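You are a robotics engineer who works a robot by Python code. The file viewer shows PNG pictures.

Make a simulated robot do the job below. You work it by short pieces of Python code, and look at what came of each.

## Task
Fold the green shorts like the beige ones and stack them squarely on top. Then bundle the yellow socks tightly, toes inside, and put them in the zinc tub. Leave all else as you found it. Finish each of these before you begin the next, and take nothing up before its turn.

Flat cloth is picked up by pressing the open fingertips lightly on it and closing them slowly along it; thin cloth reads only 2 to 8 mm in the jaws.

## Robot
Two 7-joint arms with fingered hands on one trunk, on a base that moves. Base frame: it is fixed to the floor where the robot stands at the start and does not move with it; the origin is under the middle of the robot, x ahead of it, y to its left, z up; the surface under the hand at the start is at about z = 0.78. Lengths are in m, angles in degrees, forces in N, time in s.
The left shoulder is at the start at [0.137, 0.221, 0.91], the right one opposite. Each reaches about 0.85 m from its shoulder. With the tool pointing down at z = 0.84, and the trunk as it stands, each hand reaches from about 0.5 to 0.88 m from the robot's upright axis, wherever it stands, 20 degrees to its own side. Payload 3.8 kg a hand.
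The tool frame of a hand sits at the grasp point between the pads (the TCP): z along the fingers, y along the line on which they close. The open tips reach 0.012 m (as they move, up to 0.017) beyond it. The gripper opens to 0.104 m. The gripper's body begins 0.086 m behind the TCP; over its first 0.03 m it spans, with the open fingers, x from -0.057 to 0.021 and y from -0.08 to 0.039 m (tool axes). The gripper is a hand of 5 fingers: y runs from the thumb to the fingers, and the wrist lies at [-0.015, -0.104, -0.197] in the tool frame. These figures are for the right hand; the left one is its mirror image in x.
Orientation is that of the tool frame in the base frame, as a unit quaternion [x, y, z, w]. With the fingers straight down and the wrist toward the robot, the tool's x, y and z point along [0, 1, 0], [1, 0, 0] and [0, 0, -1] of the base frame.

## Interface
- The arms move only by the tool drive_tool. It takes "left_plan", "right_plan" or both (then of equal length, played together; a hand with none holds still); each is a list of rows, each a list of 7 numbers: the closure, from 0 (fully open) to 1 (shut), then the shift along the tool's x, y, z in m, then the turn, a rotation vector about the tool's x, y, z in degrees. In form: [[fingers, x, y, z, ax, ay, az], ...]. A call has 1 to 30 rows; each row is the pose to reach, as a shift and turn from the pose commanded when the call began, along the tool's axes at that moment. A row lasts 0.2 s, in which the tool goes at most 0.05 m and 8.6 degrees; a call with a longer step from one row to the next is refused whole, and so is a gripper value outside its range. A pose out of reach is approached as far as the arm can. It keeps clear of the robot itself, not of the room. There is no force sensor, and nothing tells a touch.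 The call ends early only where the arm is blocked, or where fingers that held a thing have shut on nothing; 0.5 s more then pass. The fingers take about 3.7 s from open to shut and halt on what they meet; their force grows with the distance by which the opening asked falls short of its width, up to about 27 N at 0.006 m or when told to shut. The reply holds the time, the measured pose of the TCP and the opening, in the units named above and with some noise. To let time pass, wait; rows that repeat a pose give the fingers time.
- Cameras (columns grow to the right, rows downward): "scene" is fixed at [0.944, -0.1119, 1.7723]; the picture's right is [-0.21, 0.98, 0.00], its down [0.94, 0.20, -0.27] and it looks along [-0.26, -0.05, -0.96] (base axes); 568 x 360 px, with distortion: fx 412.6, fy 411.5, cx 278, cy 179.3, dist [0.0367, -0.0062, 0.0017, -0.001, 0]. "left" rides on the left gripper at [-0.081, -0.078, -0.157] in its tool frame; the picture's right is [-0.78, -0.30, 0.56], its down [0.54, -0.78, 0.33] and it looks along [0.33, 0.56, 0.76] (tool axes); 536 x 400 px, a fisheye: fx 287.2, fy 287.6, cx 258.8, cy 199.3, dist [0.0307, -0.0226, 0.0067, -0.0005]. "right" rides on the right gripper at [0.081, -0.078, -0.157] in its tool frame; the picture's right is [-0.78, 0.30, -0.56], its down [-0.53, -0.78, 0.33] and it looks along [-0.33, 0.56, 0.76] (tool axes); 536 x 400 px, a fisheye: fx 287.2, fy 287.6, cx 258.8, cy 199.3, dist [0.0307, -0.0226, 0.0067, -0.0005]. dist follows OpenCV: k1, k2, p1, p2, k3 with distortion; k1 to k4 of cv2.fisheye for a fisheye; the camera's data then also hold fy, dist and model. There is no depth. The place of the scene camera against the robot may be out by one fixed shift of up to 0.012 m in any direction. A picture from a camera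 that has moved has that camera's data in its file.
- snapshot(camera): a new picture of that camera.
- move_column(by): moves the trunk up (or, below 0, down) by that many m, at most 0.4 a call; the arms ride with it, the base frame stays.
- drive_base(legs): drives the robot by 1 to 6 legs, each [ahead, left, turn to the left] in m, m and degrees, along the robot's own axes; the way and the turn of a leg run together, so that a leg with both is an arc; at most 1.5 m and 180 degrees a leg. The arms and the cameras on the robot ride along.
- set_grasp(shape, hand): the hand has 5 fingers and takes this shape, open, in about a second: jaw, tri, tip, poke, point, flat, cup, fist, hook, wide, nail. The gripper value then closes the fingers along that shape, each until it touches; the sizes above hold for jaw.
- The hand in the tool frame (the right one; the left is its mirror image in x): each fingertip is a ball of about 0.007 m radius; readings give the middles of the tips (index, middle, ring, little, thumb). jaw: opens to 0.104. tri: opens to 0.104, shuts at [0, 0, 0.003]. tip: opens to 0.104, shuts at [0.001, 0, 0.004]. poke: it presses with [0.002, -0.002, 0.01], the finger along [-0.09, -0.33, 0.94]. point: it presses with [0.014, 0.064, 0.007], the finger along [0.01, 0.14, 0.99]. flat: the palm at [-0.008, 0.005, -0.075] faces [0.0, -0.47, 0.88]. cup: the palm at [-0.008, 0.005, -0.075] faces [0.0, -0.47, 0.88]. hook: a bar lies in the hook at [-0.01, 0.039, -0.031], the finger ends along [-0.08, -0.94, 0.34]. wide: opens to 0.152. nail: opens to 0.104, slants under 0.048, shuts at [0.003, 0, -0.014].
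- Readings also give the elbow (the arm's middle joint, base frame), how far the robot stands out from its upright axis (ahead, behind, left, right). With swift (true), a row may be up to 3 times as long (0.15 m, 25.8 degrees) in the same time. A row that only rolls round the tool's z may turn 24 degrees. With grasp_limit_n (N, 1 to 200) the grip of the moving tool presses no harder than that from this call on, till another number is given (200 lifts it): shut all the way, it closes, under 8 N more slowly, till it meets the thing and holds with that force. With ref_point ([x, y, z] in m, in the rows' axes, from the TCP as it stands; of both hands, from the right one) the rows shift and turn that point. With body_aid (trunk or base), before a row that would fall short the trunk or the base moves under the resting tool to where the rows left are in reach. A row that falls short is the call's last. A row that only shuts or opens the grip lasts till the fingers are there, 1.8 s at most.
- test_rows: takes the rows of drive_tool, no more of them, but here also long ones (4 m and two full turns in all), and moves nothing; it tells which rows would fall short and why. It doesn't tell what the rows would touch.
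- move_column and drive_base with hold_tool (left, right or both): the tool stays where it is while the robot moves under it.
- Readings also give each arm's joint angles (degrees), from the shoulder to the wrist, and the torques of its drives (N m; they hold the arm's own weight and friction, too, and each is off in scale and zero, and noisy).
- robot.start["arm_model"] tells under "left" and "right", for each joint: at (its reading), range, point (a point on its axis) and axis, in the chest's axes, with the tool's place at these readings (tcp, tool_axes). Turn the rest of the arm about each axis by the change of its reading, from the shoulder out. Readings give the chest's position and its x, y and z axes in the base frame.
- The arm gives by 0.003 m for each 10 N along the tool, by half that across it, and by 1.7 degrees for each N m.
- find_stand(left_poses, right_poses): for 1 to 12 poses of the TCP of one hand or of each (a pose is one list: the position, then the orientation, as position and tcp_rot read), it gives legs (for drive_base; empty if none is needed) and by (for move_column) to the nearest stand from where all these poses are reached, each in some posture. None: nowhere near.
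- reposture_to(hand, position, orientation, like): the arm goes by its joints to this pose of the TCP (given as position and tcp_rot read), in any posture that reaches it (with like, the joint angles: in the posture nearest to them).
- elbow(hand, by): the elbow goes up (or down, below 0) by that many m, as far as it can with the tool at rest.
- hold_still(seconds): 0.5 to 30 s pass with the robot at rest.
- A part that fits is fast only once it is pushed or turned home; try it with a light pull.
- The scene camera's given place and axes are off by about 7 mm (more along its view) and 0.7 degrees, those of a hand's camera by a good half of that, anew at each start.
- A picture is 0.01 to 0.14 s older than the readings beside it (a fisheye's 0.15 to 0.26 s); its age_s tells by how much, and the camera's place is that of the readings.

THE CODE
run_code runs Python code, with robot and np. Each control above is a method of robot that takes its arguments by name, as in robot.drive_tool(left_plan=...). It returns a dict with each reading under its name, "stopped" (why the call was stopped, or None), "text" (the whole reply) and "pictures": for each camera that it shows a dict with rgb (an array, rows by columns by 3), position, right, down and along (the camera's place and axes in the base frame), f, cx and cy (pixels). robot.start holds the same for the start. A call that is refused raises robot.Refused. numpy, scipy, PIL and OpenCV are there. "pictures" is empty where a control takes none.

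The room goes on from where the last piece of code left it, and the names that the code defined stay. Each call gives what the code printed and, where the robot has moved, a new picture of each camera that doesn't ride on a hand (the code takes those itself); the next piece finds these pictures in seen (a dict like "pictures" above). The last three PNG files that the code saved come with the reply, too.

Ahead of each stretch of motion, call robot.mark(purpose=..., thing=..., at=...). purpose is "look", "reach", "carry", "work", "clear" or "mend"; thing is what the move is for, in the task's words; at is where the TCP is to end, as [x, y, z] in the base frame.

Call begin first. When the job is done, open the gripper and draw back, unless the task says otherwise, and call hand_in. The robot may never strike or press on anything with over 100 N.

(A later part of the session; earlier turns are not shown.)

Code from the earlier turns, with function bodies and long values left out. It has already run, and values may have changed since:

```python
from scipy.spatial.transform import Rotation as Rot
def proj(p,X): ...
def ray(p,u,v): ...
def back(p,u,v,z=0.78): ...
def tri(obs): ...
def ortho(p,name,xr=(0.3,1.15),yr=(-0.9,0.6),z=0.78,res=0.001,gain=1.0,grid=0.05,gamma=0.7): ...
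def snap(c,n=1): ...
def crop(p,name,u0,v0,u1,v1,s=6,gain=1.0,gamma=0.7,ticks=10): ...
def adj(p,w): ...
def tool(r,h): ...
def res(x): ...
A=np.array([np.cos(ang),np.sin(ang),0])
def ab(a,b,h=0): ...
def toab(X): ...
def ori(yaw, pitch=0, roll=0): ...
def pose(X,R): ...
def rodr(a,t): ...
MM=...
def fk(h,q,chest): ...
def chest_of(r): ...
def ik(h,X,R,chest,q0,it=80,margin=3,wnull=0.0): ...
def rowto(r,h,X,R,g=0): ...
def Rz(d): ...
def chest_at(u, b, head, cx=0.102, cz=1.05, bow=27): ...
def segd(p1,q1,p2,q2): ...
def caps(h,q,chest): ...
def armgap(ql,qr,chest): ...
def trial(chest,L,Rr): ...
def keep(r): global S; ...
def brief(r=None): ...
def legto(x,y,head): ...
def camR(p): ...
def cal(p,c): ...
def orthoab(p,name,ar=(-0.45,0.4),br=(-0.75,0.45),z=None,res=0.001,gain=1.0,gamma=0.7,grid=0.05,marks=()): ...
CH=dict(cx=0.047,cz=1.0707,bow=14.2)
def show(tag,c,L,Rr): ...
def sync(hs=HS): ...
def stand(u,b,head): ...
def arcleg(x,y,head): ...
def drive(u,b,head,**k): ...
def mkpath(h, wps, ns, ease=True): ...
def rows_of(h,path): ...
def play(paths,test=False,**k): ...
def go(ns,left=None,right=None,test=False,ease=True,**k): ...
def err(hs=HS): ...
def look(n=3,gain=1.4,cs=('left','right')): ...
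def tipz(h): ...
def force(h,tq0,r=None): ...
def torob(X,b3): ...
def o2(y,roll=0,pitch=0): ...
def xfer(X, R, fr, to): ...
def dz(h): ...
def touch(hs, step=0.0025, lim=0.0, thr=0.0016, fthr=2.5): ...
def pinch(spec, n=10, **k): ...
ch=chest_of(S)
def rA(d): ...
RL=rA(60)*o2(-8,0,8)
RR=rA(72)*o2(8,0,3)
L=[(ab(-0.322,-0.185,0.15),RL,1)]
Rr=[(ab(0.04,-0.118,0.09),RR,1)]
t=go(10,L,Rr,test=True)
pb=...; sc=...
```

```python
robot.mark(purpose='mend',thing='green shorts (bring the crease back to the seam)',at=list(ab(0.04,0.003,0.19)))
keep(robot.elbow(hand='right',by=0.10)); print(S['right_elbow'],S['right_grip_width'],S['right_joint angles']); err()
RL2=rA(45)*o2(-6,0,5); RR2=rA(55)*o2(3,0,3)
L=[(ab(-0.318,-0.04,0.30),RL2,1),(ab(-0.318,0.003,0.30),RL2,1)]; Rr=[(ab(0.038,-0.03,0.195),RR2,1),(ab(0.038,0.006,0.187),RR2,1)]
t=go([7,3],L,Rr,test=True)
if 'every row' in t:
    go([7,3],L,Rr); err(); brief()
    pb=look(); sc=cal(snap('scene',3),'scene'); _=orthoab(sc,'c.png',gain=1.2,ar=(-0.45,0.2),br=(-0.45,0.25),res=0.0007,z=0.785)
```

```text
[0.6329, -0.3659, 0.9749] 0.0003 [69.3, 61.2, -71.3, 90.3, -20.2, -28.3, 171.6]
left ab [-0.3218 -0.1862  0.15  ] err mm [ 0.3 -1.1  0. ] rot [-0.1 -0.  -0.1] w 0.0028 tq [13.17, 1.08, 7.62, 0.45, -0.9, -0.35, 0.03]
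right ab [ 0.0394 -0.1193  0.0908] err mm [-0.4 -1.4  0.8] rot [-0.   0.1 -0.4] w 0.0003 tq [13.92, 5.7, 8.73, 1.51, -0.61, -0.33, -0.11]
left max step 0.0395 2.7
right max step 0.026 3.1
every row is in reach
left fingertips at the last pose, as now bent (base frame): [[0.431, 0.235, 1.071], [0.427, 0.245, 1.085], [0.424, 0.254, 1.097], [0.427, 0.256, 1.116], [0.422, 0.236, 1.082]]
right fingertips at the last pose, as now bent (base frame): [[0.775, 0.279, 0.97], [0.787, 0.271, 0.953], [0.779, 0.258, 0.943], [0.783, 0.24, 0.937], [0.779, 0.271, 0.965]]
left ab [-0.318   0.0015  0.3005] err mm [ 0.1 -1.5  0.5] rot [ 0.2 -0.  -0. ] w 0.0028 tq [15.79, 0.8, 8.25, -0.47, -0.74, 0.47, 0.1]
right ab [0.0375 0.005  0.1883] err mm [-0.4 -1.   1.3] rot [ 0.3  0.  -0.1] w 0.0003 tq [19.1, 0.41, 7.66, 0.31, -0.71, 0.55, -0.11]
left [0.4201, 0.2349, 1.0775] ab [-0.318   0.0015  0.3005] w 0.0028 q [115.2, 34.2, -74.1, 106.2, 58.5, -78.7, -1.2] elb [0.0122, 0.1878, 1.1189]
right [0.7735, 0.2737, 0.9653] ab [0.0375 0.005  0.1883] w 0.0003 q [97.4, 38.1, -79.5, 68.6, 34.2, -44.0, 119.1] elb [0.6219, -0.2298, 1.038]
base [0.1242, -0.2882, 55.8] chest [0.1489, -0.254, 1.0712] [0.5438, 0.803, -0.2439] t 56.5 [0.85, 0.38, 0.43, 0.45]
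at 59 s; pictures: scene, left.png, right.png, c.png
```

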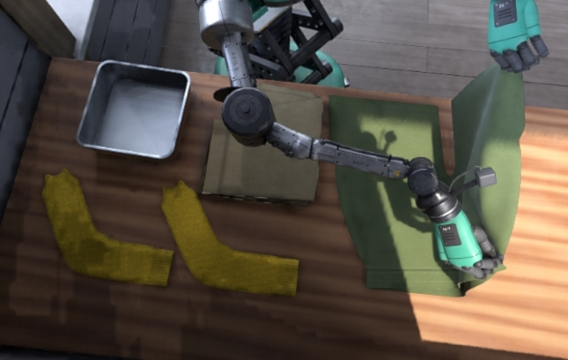

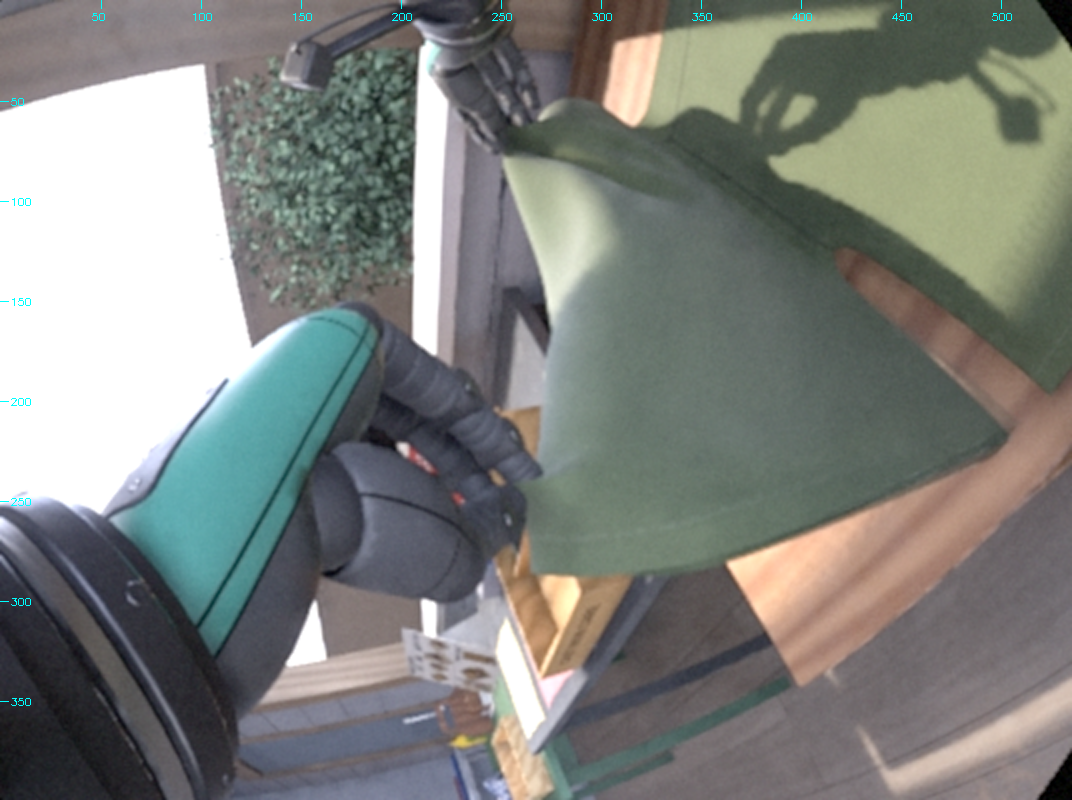

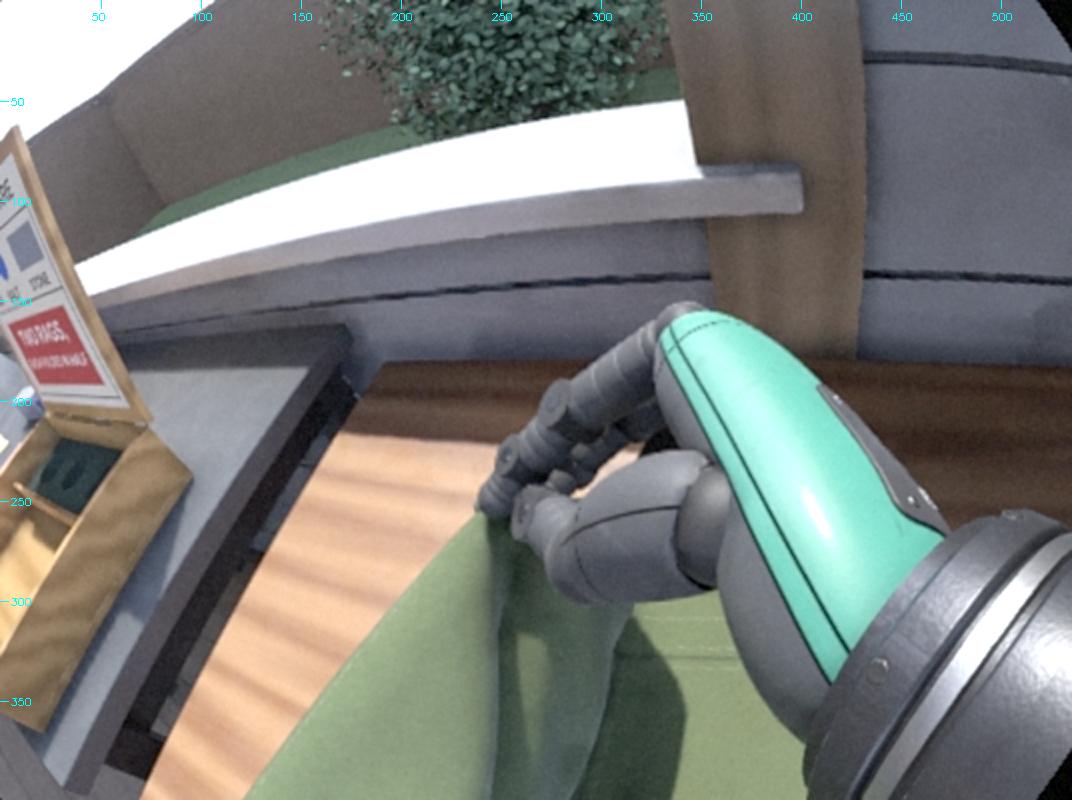

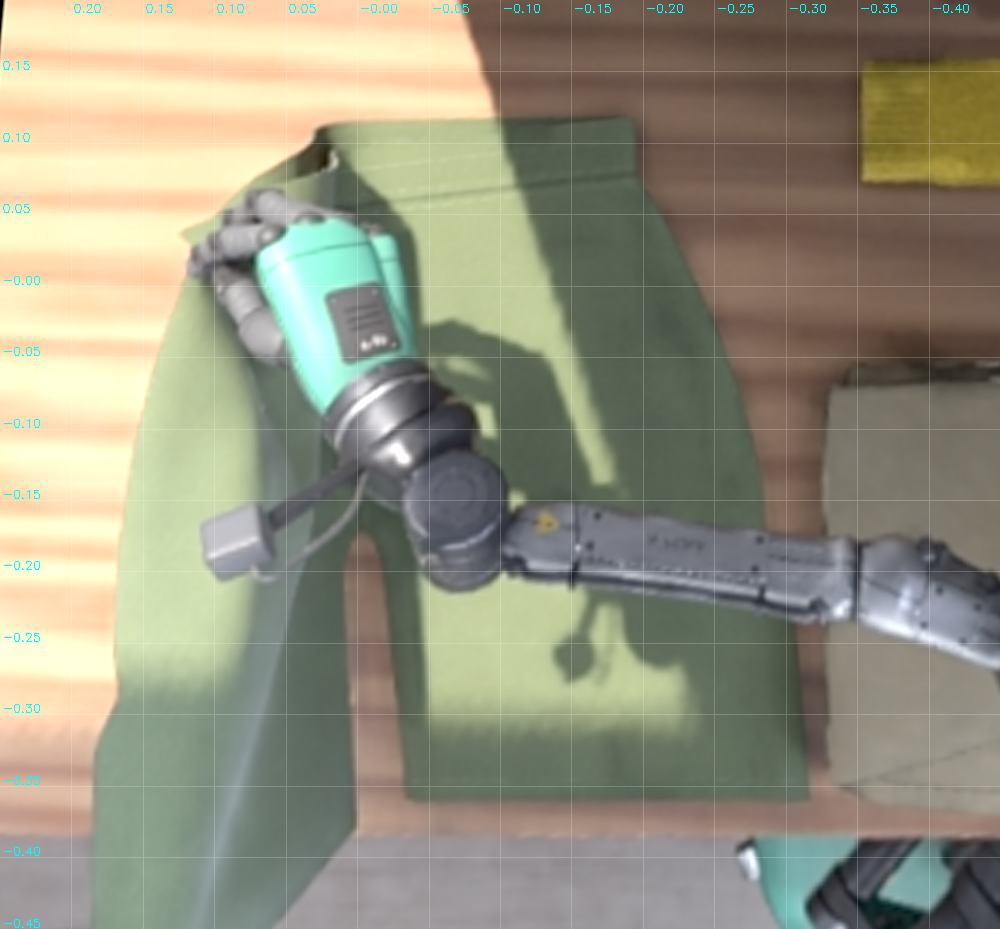

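```python
robot.mark(purpose='work',thing='green shorts (fold left leg onto right)',at=list(ab(0.042,-0.135,0.055)))
RR3=rA(60)*o2(5,0,3)
L=[(ab(-0.318,-0.17,0.15),rA(55)*o2(-8,0,8),1)]; Rr=[(ab(0.043,-0.092,0.098),RR3,1)]
t=go(10,L,Rr,test=True)
if 'every row' in t:
    go(10,L,Rr); err(); brief()
    pb=look(); sc=cal(snap('scene',3),'scene'); _=orthoab(sc,'c.png',gain=1.2,ar=(-0.45,0.2),br=(-0.45,0.25),res=0.0007,z=0.785)
```

```text
left max step 0.0284 1.3
right max step 0.0164 0.7
every row is in reach
left fingertips at the last pose, as now bent (base frame): [[0.448, 0.064, 0.921], [0.444, 0.071, 0.936], [0.442, 0.078, 0.949], [0.446, 0.077, 0.969], [0.439, 0.064, 0.932]]
right fingertips at the last pose, as now bent (base frame): [[0.79, 0.182, 0.881], [0.802, 0.176, 0.864], [0.794, 0.164, 0.853], [0.799, 0.146, 0.845], [0.794, 0.174, 0.876]]
left ab [-0.319  -0.1714  0.1503] err mm [-0.9 -1.5  0.3] rot [ 0.2  0.1 -0.2] w 0.0028 tq [12.88, 0.8, 7.73, 0.51, -0.86, -0.03, 0.03]
right ab [ 0.0423 -0.0934  0.0993] err mm [-0.5 -1.4  1.3] rot [0.  0.1 0.1] w 0.0003 tq [14.83, 3.5, 8.04, 1.04, -0.68, 0.32, -0.14]
left [0.4363, 0.0628, 0.9273] ab [-0.319  -0.1714  0.1503] w 0.0028 q [107.4, 15.9, -93.1, 126.0, 31.0, -93.9, 27.9] elb [0.1059, 0.169, 1.079]
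right [0.7881, 0.1763, 0.8763] ab [ 0.0423 -0.0934  0.0993] w 0.0003 q [80.9, 57.1, -77.1, 87.3, 12.6, -33.8, 139.5] elb [0.6388, -0.334, 0.9979]
base [0.1242, -0.2882, 55.8] chest [0.1487, -0.2546, 1.0726] [0.5441, 0.8034, -0.2419] t 61.0 [0.78, 0.38, 0.34, 0.52]
at 61 s; pictures: scene, left.png, right.png, c.png
```

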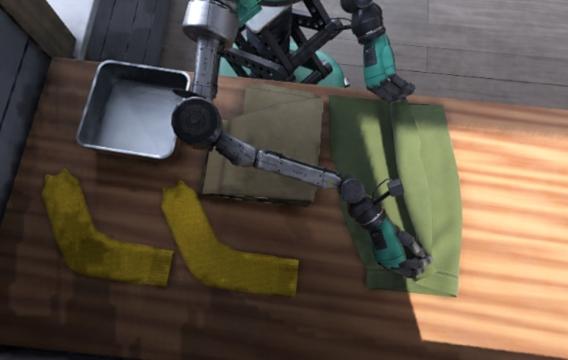

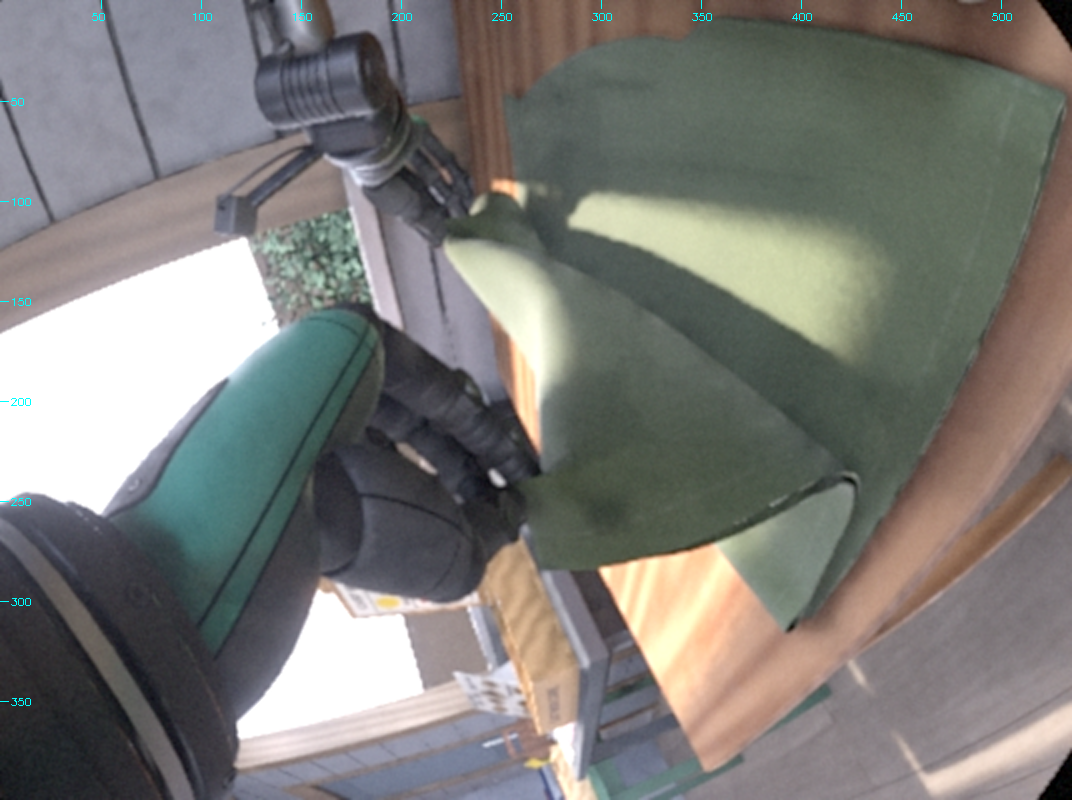

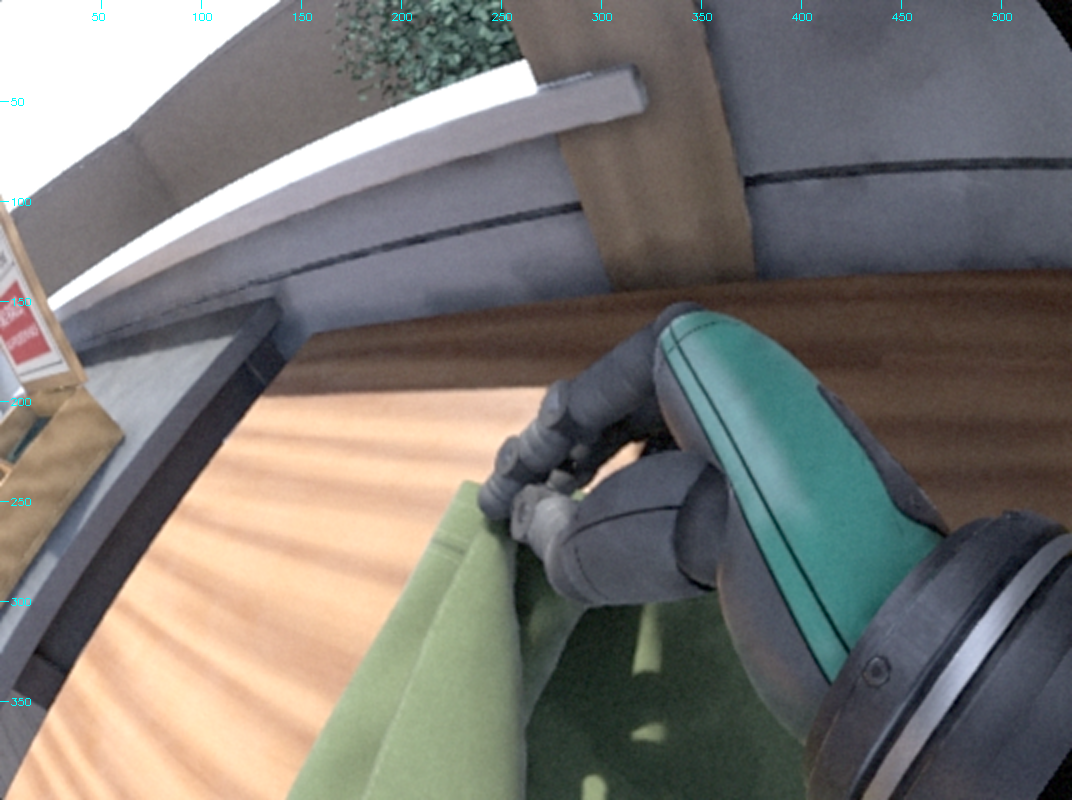

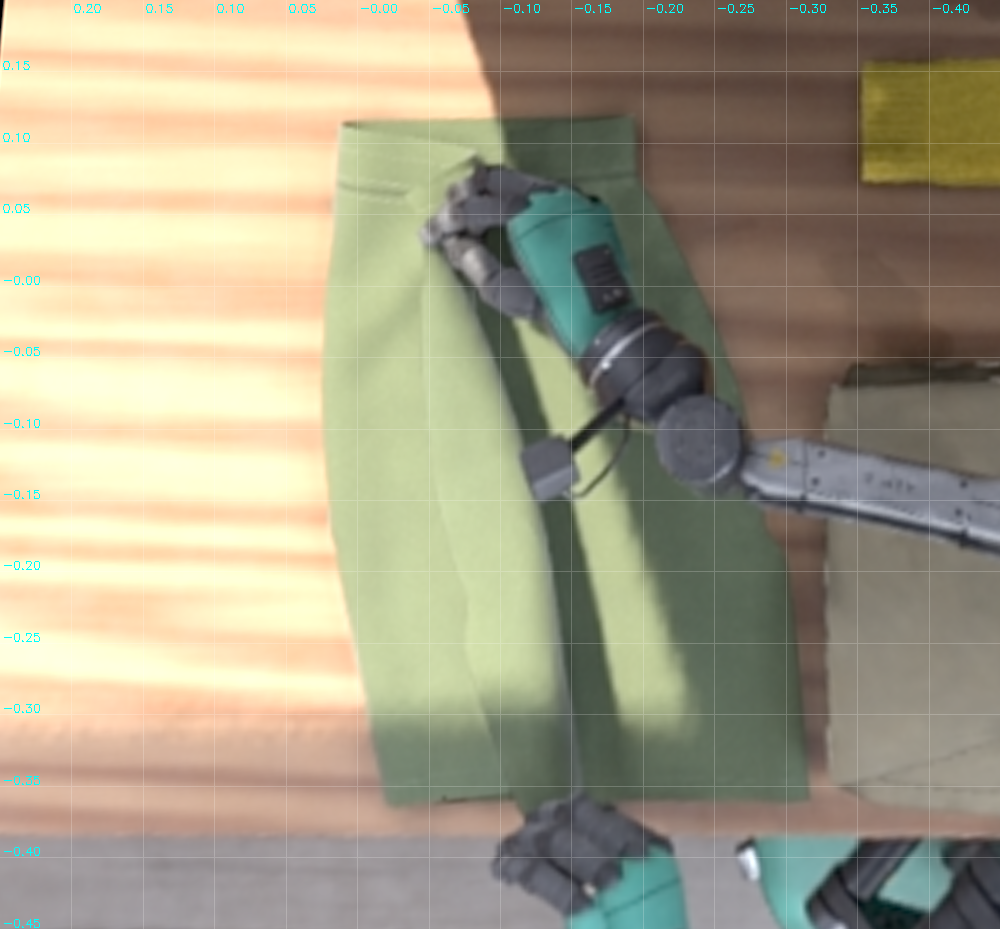

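```python
L=[(ab(-0.316,-0.272,0.07),rA(62)*o2(-10,0,10),1)]; Rr=[(ab(0.042,-0.143,0.06),rA(65)*o2(5,0,3),1)]
t=go(7,L,Rr,test=True)
if 'every row' in t:
    go(7,L,Rr); err(); brief()
    pb=look(); sc=cal(snap('scene',3),'scene'); _=orthoab(sc,'c.png',gain=1.2,ar=(-0.45,0.2),br=(-0.45,0.25),res=0.0007,z=0.785)
```

```text
left max step 0.0231 1.3
right max step 0.0113 0.9
every row is in reach
left fingertips at the last pose, as now bent (base frame): [[0.46, -0.037, 0.841], [0.457, -0.031, 0.857], [0.455, -0.026, 0.871], [0.459, -0.029, 0.889], [0.451, -0.038, 0.852]]
right fingertips at the last pose, as now bent (base frame): [[0.794, 0.131, 0.844], [0.806, 0.126, 0.826], [0.798, 0.115, 0.814], [0.803, 0.098, 0.805], [0.798, 0.123, 0.838]]
left ab [-0.3168 -0.2732  0.0707] err mm [-0.7 -1.3  0.7] rot [-0.2  0.2  0.1] w 0.0015 tq [10.46, -0.86, 6.97, 2.27, -0.91, -0.2, 0.14]
right ab [ 0.0417 -0.144   0.0615] err mm [-0.2 -1.   1.5] rot [-0.2  0.1  0. ] w 0.0003 tq [12.63, 5.47, 7.98, 1.23, -0.76, -0.02, 0.0]
left [0.4486, -0.0383, 0.8477] ab [-0.3168 -0.2732  0.0707] w 0.0015 q [94.9, -4.8, -103.3, 118.8, 15.5, -106.9, 31.5] elb [0.1899, 0.107, 1.0099]
right [0.7925, 0.1259, 0.8385] ab [ 0.0417 -0.144   0.0615] w 0.0003 q [64.9, 63.8, -67.1, 92.5, -5.6, -28.5, 155.4] elb [0.631, -0.3823, 0.9749]
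base [0.1242, -0.2882, 55.8] chest [0.1488, -0.2542, 1.0716] [0.5439, 0.8031, -0.2432] t 63.2 [0.74, 0.38, 0.34, 0.54]
at 64 s; pictures: scene, left.png, right.png, c.png
```

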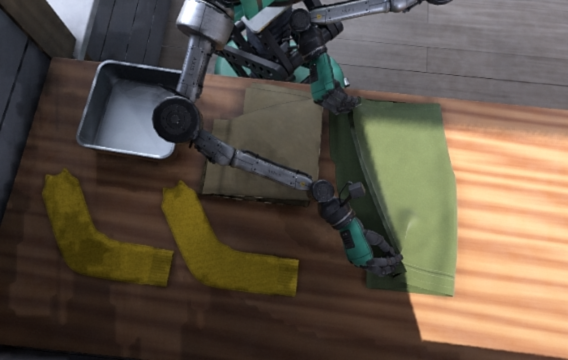

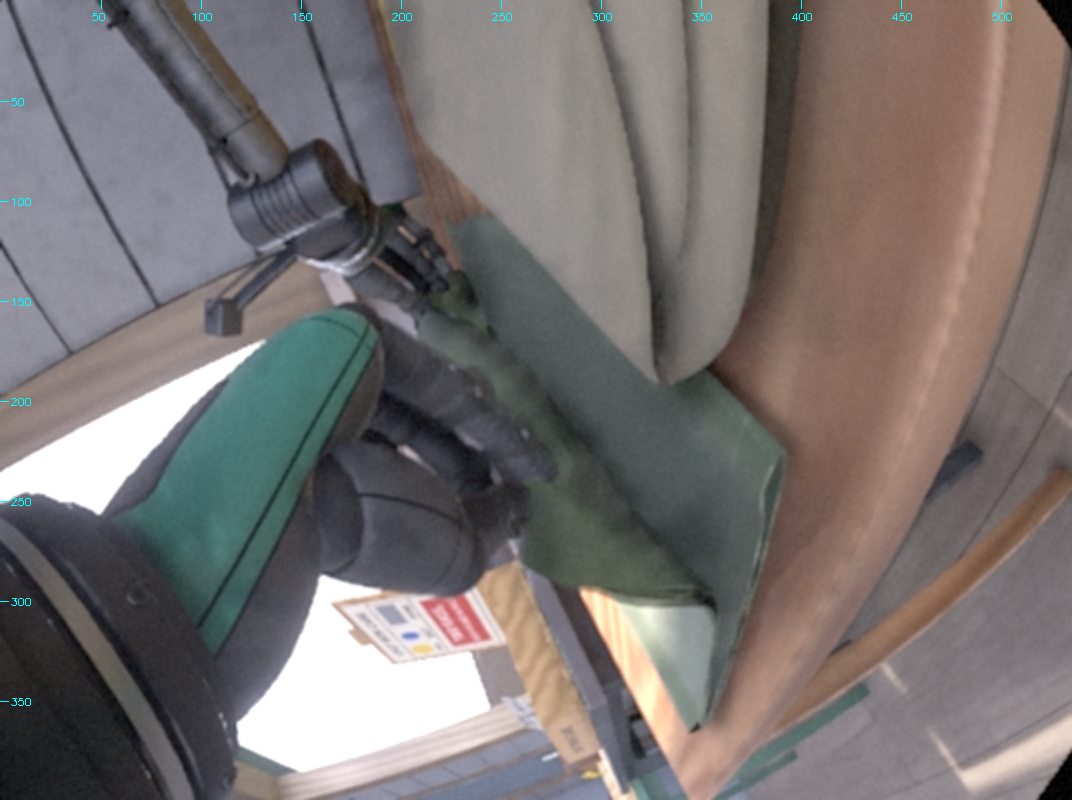

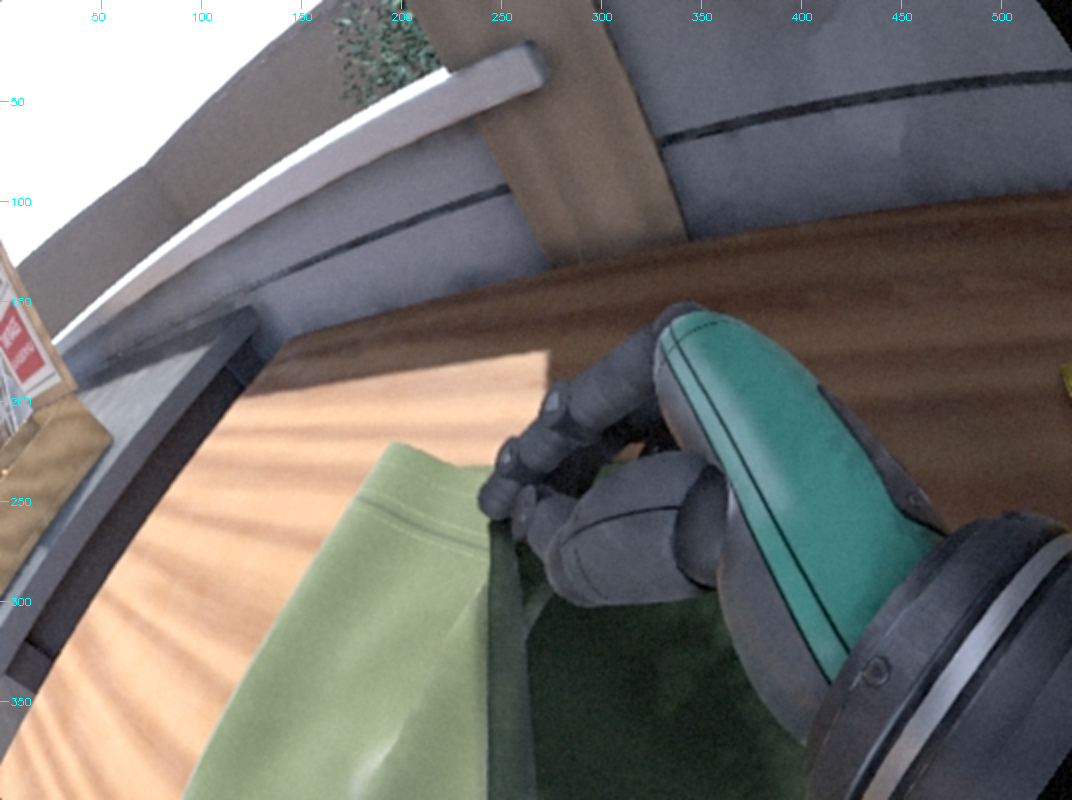

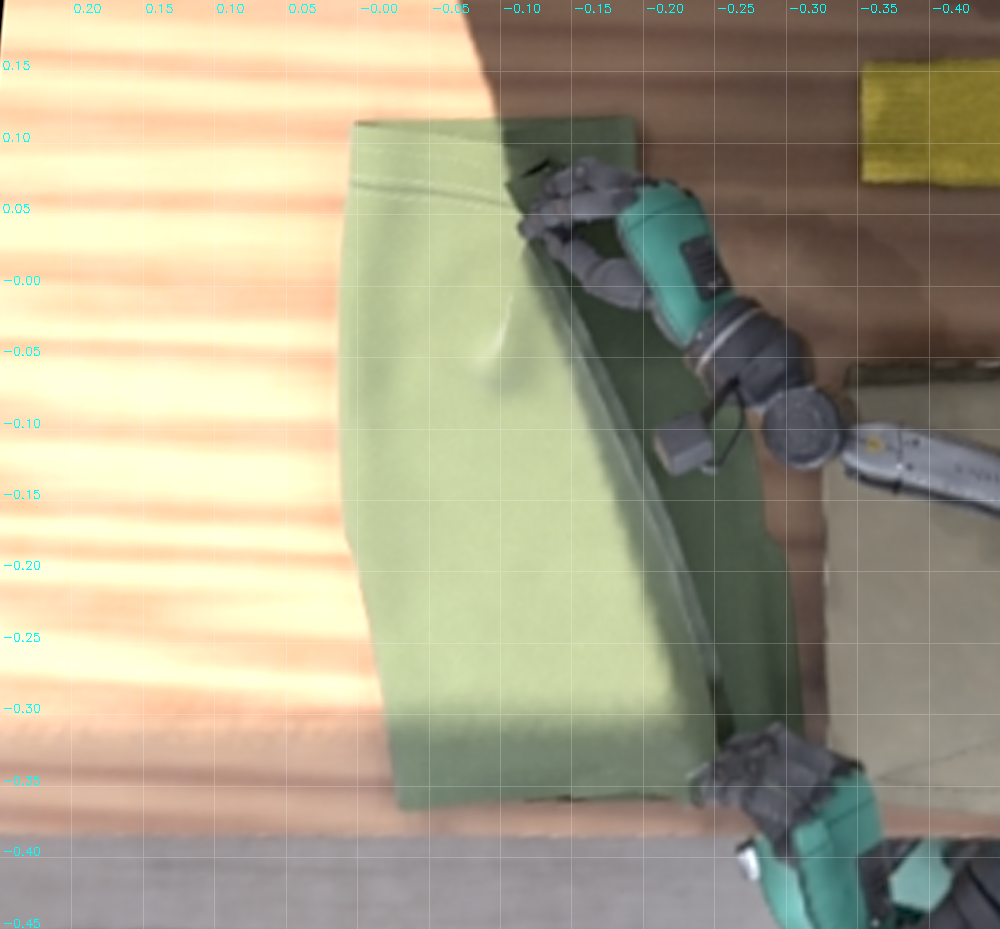

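```python
robot.mark(purpose='clear',thing='green shorts',at=list(ab(0.03,-0.215,0.12)))
L=[(ab(-0.316,-0.292,0.06),None,1),(ab(-0.316,-0.305,0.058),None,0.75),(ab(-0.316,-0.345,0.08),rA(55)*o2(-10,0,10),0.55),(ab(-0.31,-0.345,0.14),rA(40)*o2(-10,0,8),0.4)]
Rr=[(ab(0.042,-0.163,0.053),rA(60)*o2(5,0,3),1),(ab(0.042,-0.176,0.052),None,0.75),(ab(0.04,-0.215,0.075),rA(52)*o2(5,0,3),0.55),(ab(0.035,-0.22,0.13),rA(35)*o2(5,0,3),0.4)]
t=go([2,5,4,3],L,Rr,test=True,ease=False)
if 'every row' in t:
    go([2,5,4,3],L,Rr,ease=False); err(); brief()
    pb=look(); sc=cal(snap('scene',3),'scene'); _=orthoab(sc,'c.png',gain=1.2,ar=(-0.45,0.2),br=(-0.45,0.25),res=0.0007,z=0.785)
```

```text
left max step 0.0253 4.9
right max step 0.0229 5.7
left hand would fall short: row 2, 3, 4, 5, 6, 7, 8, 9, 10, 11, 12, 13, 14 (row 2: the arm would meet the robot's body; short by 0.004 m and 0.0 degrees; the last pose is in reach with the trunk moved by 0.05 m; with body_aid the robot looks for a place from which the rows are in reach)
left fingertips at the last pose, as now bent (base frame): [[0.473, -0.115, 0.908], [0.469, -0.1, 0.923], [0.467, -0.09, 0.934], [0.47, -0.086, 0.953], [0.465, -0.11, 0.919]]
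right fingertips at the last pose, as now bent (base frame): [[0.793, 0.055, 0.911], [0.807, 0.042, 0.898], [0.8, 0.027, 0.893], [0.805, 0.007, 0.894], [0.799, 0.046, 0.909]]
at 64 s; pictures: scene
```

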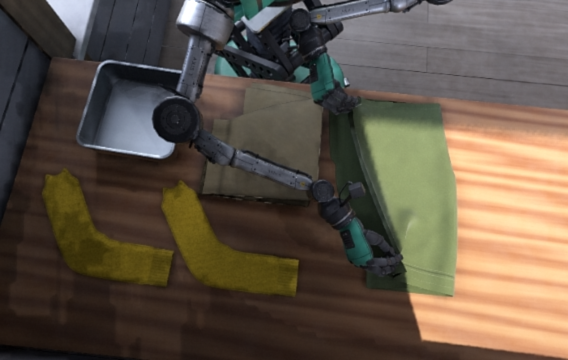

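```python
ok=False
for r1,r2,r3,p in[(52,45,25,6),(48,38,15,3),(45,30,5,0)]:
    L=[(ab(-0.315,-0.29,0.06),rA(r1)*o2(-9,0,p+2),1),(ab(-0.314,-0.305,0.057),rA(r2)*o2(-8,0,p),0.75),(ab(-0.31,-0.345,0.075),rA(r3)*o2(-8,0,p-3),0.55),(ab(-0.29,-0.33,0.14),rA(r3-10)*o2(-8,0,p-3),0.4)]
    t=go([3,5,4,3],L,Rr,test=True,ease=False)
    if 'every row' in t: ok=True; break
if ok:
    go([3,5,4,3],L,Rr,ease=False); err(); brief()
    pb=look(); sc=cal(snap('scene',3),'scene'); _=orthoab(sc,'c.png',gain=1.2,ar=(-0.45,0.2),br=(-0.45,0.25),res=0.0007,z=0.785)
```

```text
left max step 0.0307 5.0
right max step 0.0229 5.7
every row is in reach
left fingertips at the last pose, as now bent (base frame): [[0.491, -0.101, 0.91], [0.486, -0.081, 0.919], [0.484, -0.067, 0.924], [0.486, -0.056, 0.94], [0.484, -0.092, 0.919]]
right fingertips at the last pose, as now bent (base frame): [[0.793, 0.055, 0.911], [0.807, 0.042, 0.898], [0.8, 0.027, 0.893], [0.805, 0.007, 0.894], [0.799, 0.046, 0.909]]
left ab [-0.2901 -0.3313  0.1409] err mm [-0.  -1.3  0.9] rot [ 0.1  0.2 -0.1] w 0.0614 tq [12.76, -1.18, 7.8, 1.84, -0.67, 0.3, 0.11]
right ab [ 0.0343 -0.2214  0.1306] err mm [-0.6 -1.5  0.6] rot [0.1 0.2 0.2] w 0.0614 tq [12.11, 2.77, 8.59, 0.01, -0.79, 0.59, -0.01]
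left [0.4809, -0.0935, 0.9179] ab [-0.2901 -0.3313  0.1409] w 0.0614 q [93.1, -1.0, -75.3, 113.8, 47.7, -93.0, 41.8] elb [0.1761, 0.1211, 1.013]
right [0.7928, 0.0481, 0.9076] ab [ 0.0343 -0.2214  0.1306] w 0.0614 q [87.0, 75.2, -72.3, 105.3, 45.2, -55.1, 100.4] elb [0.6368, -0.418, 1.0401]
base [0.1242, -0.2882, 55.8] chest [0.1489, -0.2542, 1.0708] [0.5438, 0.8029, -0.2441] t 67.7 [0.69, 0.38, 0.34, 0.56]
at 68 s; pictures: scene, left.png, right.png, c.png
```

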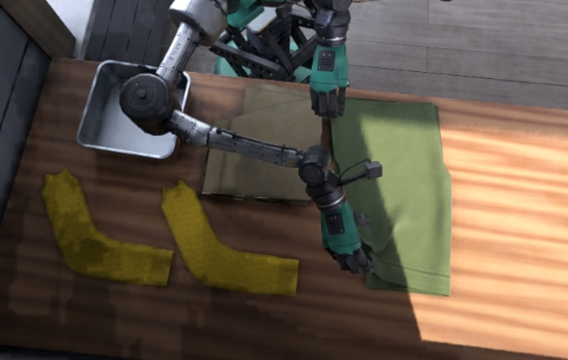

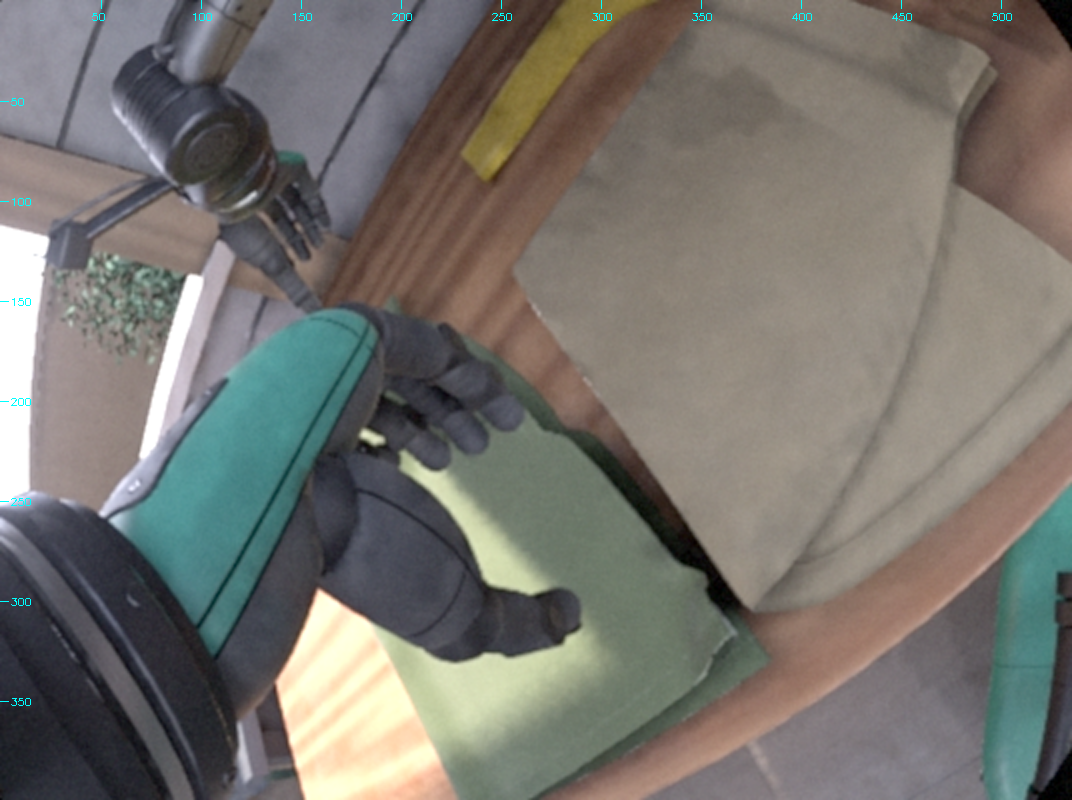

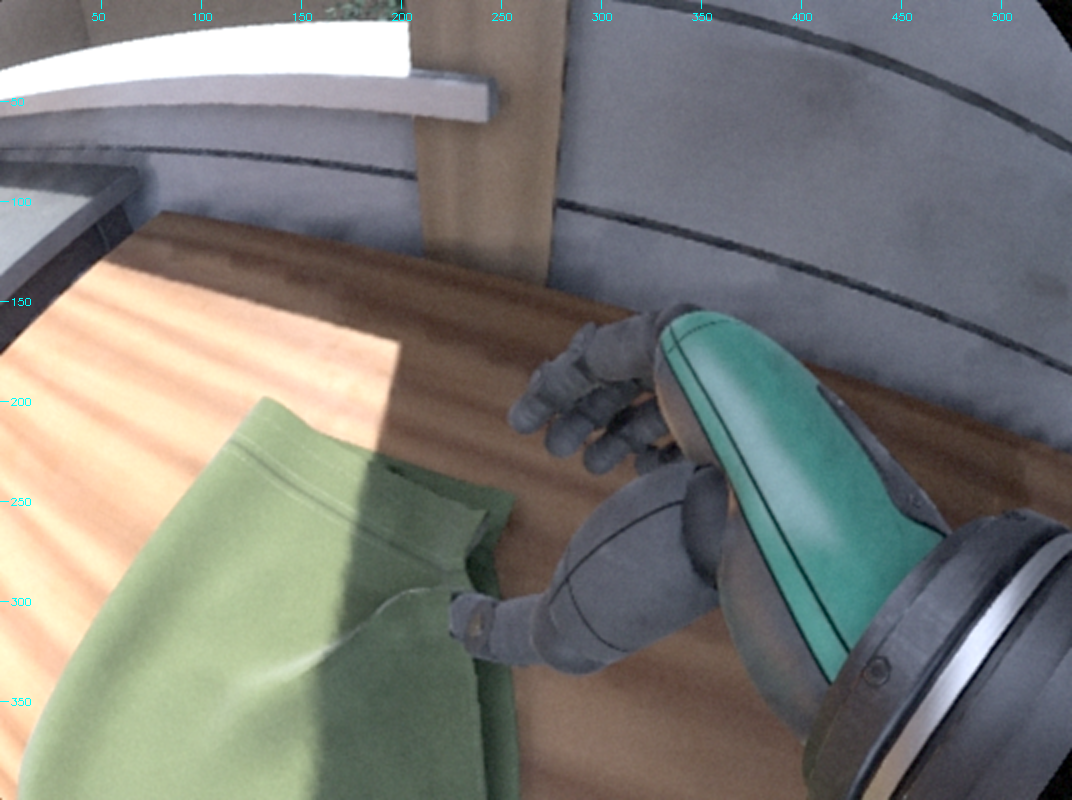

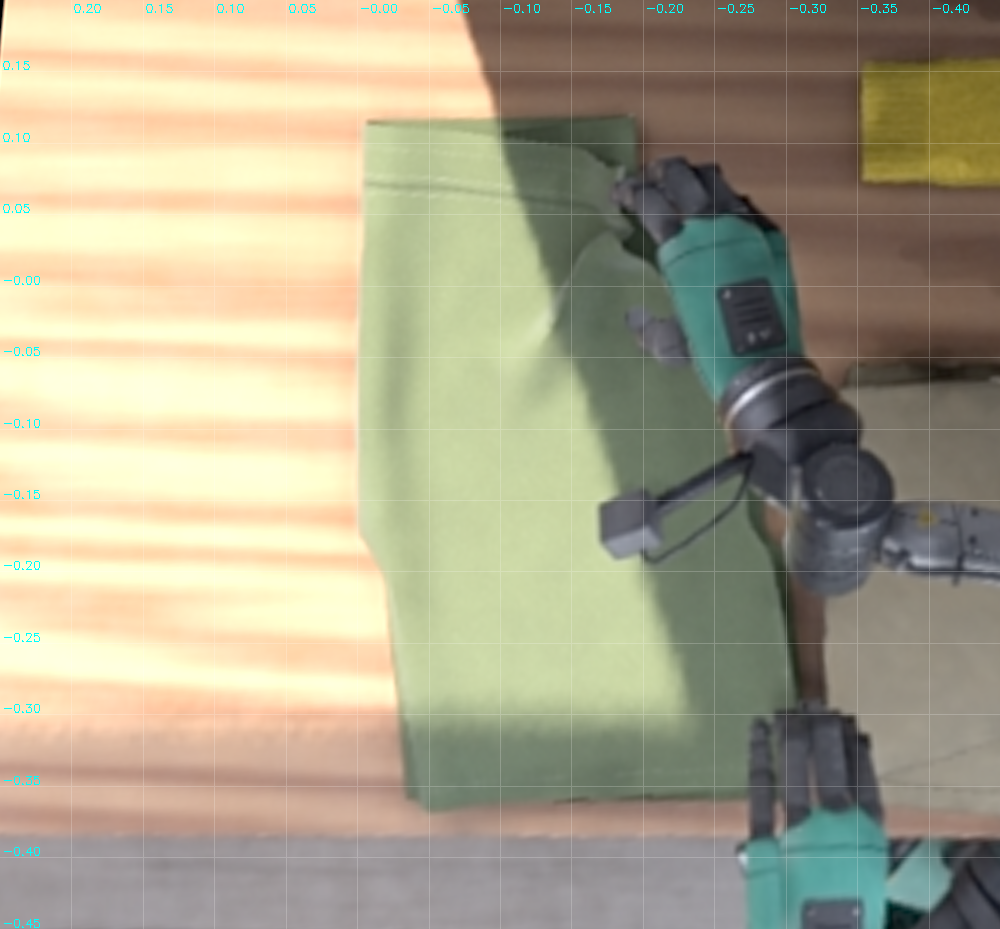

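```python
qs={h:np.array(robot.start[h+'_joint angles']) for h in MM}
qnom={'left':np.array([95,30,-70,95,55,-80,40.]),'right':np.array([85,50,-65,95,48,-70,55.])}
def bodygap(h,q,chest):
    c,R=chest; segs=[(c+R@np.array([0.03,0,0.1]),c+R@np.array([0.03,0,-0.25]),0.15)]
    return min(segd(a[0],a[1],b[0],b[1])-a[2]-b[2] for a in caps(h,q,chest)[1:] for b in segs)
def seq(h,poses,chest,q0=None):
    q=qnom[h] if q0 is None else q0; out=[]
    for X,R in poses:
        q,e,pts=ik(h,X,R,chest,q,it=60,margin=4); out.append((q,e,pts))
    return out
def lay(a,yaw,sgn,p0=15,p1=45):
    return [(ab(a,b,hh),o2(yaw,0,sgn*p)) for b,hh,p in[(-0.61,0.275,p0),(-0.49,0.16,(p0+p1)/2),(-0.365,0.05,p1),(-0.32,0.07,p1)]]
import itertools,time
t0=time.time(); res_=[]
for alt,(yaw,sg,p0,p1) in enumerate([(-90,1,10,30),(90,-1,5,30)]):
  for u,b,head in itertools.product((0.0,0.08),(-0.45,-0.3,-0.15,0.0),(-10,-25,-40,-55)):
    c=chest_at(u,b,head,**CH)
    l=seq('left',lay(-0.082,-90,1,20,40),c); el=max(x[1] for x in l)
    if el>0.003: continue
    r=seq('right',lay(-0.322,yaw,sg,p0,p1),c); er=max(x[1] for x in r)
    print(alt,u,b,head,'eR %.0f'%(er*1e3),'L j4',[int(x[0][3]) for x in l],'j6',[int(x[0][5]) for x in l],'R j4',[int(x[0][3]) for x in r],'j6',[int(x[0][5]) for x in r],'j7',[int(x[0][6]) for x in r],'gap %.2f body %.2f'%(min(armgap(x[0],y[0],c) for x,y in zip(l,r)),min(bodygap('right',y[0],c) for y in r)))
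print(time.time()-t0)
```

```text
0 0.0 -0.45 -10 eR 131 L j4 [23, 57, 44, 42] j6 [-79, -73, -83, -88] R j4 [95, 82, 79, 79] j6 [-111, -111, -111, -111] j7 [141, 155, 168, 168] gap 0.03 body 0.02
0 0.0 -0.45 -25 eR 184 L j4 [61, 77, 64, 61] j6 [-75, -67, -75, -80] R j4 [79, 83, 87, 89] j6 [-111, -111, -111, -111] j7 [133, 153, 161, 161] gap 0.03 body 0.02
0 0.0 -0.45 -55 eR 242 L j4 [88, 92, 70, 64] j6 [-66, -58, -79, -87] R j4 [80, 101, 98, 99] j6 [-111, -111, -111, -111] j7 [126, 139, 87, 87] gap 0.01 body -0.18
0 0.0 -0.3 -25 eR 96 L j4 [16, 68, 69, 71] j6 [-71, -61, -63, -67] R j4 [92, 88, 86, 87] j6 [-111, -111, -111, -111] j7 [125, 146, 159, 159] gap 0.03 body 0.04
0 0.0 -0.3 -40 eR 143 L j4 [59, 84, 81, 81] j6 [-69, -52, -52, -58] R j4 [74, 81, 91, 94] j6 [-111, -111, -111, -111] j7 [116, 138, 148, 149] gap 0.03 body 0.03
0 0.0 -0.3 -55 eR 169 L j4 [76, 94, 86, 85] j6 [-67, -41, -57, -64] R j4 [63, 88, 95, 98] j6 [-111, -111, -111, -111] j7 [108, 130, 90, 89] gap 0.03 body -0.10
0 0.0 -0.15 -55 eR 106 L j4 [43, 82, 87, 90] j6 [-66, -44, -39, -44] R j4 [46, 71, 87, 92] j6 [-109, -111, -111, -111] j7 [83, 115, 128, 130] gap 0.03 body 0.04
0 0.08 -0.45 -10 eR 132 L j4 [68, 86, 77, 76] j6 [-71, -64, -70, -75] R j4 [112, 94, 86, 85] j6 [-111, -111, -111, -111] j7 [152, 166, 168, 168] gap 0.03 body -0.01
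0 0.08 -0.45 -25 eR 178 L j4 [87, 100, 89, 86] j6 [-69, -54, -61, -68] R j4 [98, 94, 95, 95] j6 [-111, -111, -111, -111] j7 [143, 163, 168, 168] gap 0.03 body -0.02
0 0.08 -0.45 -40 eR 225 L j4 [100, 109, 94, 90] j6 [-65, -45, -65, -73] R j4 [86, 98, 105, 107] j6 [-111, -111, -111, -111] j7 [135, 157, 161, 168] gap -0.01 body -0.03
0 0.08 -0.45 -55 eR 183 L j4 [108, 112, 92, 86] j6 [-58, -54, -73, -81] R j4 [84, 105, 90, 88] j6 [-111, -111, -111, -111] j7 [131, 150, 91, 93] gap 0.01 body -0.15
0 0.08 -0.3 -10 eR 52 L j4 [27, 74, 79, 82] j6 [-67, -58, -59, -63] R j4 [122, 119, 94, 93] j6 [-111, -108, -111, -111] j7 [139, 167, 168, 168] gap 0.02 body 0.03
0 0.08 -0.3 -25 eR 88 L j4 [64, 92, 94, 95] j6 [-66, -52, -49, -52] R j4 [111, 107, 97, 97] j6 [-110, -109, -111, -111] j7 [133, 158, 168, 168] gap 0.03 body 0.01
0 0.08 -0.3 -55 eR 170 L j4 [97, 114, 106, 105] j6 [-61, -31, -49, -56] R j4 [83, 97, 107, 110] j6 [-111, -111, -111, -111] j7 [117, 141, 148, 148] gap -0.01 body -0.03
0 0.08 -0.15 -40 eR 48 L j4 [46, 89, 98, 103] j6 [-62, -44, -32, -34] R j4 [95, 105, 99, 100] j6 [-110, -111, -111, -111] j7 [108, 139, 158, 158] gap 0.03 body 0.01
0 0.08 -0.15 -55 eR 85 L j4 [71, 102, 107, 110] j6 [-62, -32, -27, -34] R j4 [78, 91, 99, 103] j6 [-110, -110, -111, -111] j7 [98, 129, 145, 146] gap 0.03 body 0.00
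1 0.0 -0.45 -10 eR 0 L j4 [23, 57, 44, 42] j6 [-79, -73, -83, -88] R j4 [98, 100, 77, 66] j6 [-97, -89, -85, -87] j7 [-32, -20, -15, -16] gap 0.07 body 0.09
1 0.0 -0.45 -25 eR 64 L j4 [61, 77, 64, 61] j6 [-75, -67, -75, -80] R j4 [81, 83, 72, 73] j6 [-97, -88, -72, -68] j7 [-41, -30, -21, -17] gap 0.10 body 0.07
1 0.0 -0.45 -55 eR 184 L j4 [88, 92, 70, 64] j6 [-66, -58, -79, -87] R j4 [50, 75, 88, 92] j6 [-84, -59, -58, -54] j7 [-71, -51, -23, -22] gap 0.05 body 0.03
1 0.0 -0.3 -25 eR 0 L j4 [16, 68, 69, 71] j6 [-71, -61, -63, -67] R j4 [73, 90, 83, 78] j6 [-108, -94, -87, -89] j7 [-57, -43, -30, -27] gap 0.13 body 0.10
1 0.0 -0.3 -40 eR 38 L j4 [59, 84, 81, 81] j6 [-69, -52, -52, -58] R j4 [48, 71, 70, 74] j6 [-109, -94, -82, -72] j7 [-71, -53, -40, -34] gap 0.12 body 0.06
1 0.0 -0.3 -55 eR 108 L j4 [76, 94, 86, 85] j6 [-67, -41, -57, -64] R j4 [27, 58, 79, 82] j6 [-101, -82, -69, -61] j7 [-88, -67, -42, -35] gap 0.09 body 0.05
1 0.0 -0.15 -55 eR 62 L j4 [43, 82, 87, 90] j6 [-66, -44, -39, -44] R j4 [21, 33, 63, 69] j6 [-109, -95, -82, -74] j7 [-99, -89, -62, -56] gap 0.14 body 0.07
1 0.08 -0.45 -10 eR 0 L j4 [68, 86, 77, 76] j6 [-71, -64, -70, -75] R j4 [115, 117, 95, 86] j6 [-94, -87, -84, -86] j7 [-23, -8, 0, -1] gap 0.07 body 0.02
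1 0.08 -0.45 -25 eR 44 L j4 [87, 100, 89, 86] j6 [-69, -54, -61, -68] R j4 [102, 103, 85, 86] j6 [-95, -85, -81, -66] j7 [-30, -17, -10, -7] gap 0.05 body 0.02
1 0.08 -0.45 -40 eR 98 L j4 [100, 109, 94, 90] j6 [-65, -45, -65, -73] R j4 [87, 89, 91, 93] j6 [-95, -85, -65, -62] j7 [-40, -28, -13, -11] gap 0.02 body 0.03
1 0.08 -0.45 -55 eR 152 L j4 [108, 112, 92, 86] j6 [-58, -54, -73, -81] R j4 [69, 84, 100, 100] j6 [-98, -65, -58, -57] j7 [-51, -46, -20, -15] gap 0.02 body -0.00
1 0.08 -0.3 -10 eR 0 L j4 [27, 74, 79, 82] j6 [-67, -58, -59, -63] R j4 [107, 124, 118, 112] j6 [-104, -93, -91, -93] j7 [-45, -27, -8, -4] gap 0.13 body 0.03
1 0.08 -0.3 -25 eR 0 L j4 [64, 92, 94, 95] j6 [-66, -52, -49, -52] R j4 [94, 111, 104, 98] j6 [-106, -93, -87, -89] j7 [-49, -33, -17, -14] gap 0.12 body 0.04
1 0.08 -0.3 -55 eR 62 L j4 [97, 114, 106, 105] j6 [-61, -31, -49, -56] R j4 [55, 79, 88, 92] j6 [-108, -92, -73, -68] j7 [-70, -53, -34, -30] gap 0.05 body 0.03
1 0.08 -0.15 -40 eR 0 L j4 [46, 89, 98, 103] j6 [-62, -44, -32, -34] R j4 [50, 88, 98, 97] j6 [-111, -86, -71, -72] j7 [-89, -68, -44, -39] gap 0.13 body 0.07
1 0.08 -0.15 -55 eR 17 L j4 [71, 102, 107, 110] j6 [-62, -32, -27, -34] R j4 [20, 68, 82, 82] j6 [-111, -76, -57, -64] j7 [-107, -92, -67, -56] gap 0.13 body 0.03
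2.2263636589050293
at 68 s; pictures: none, as the robot has not moved
```

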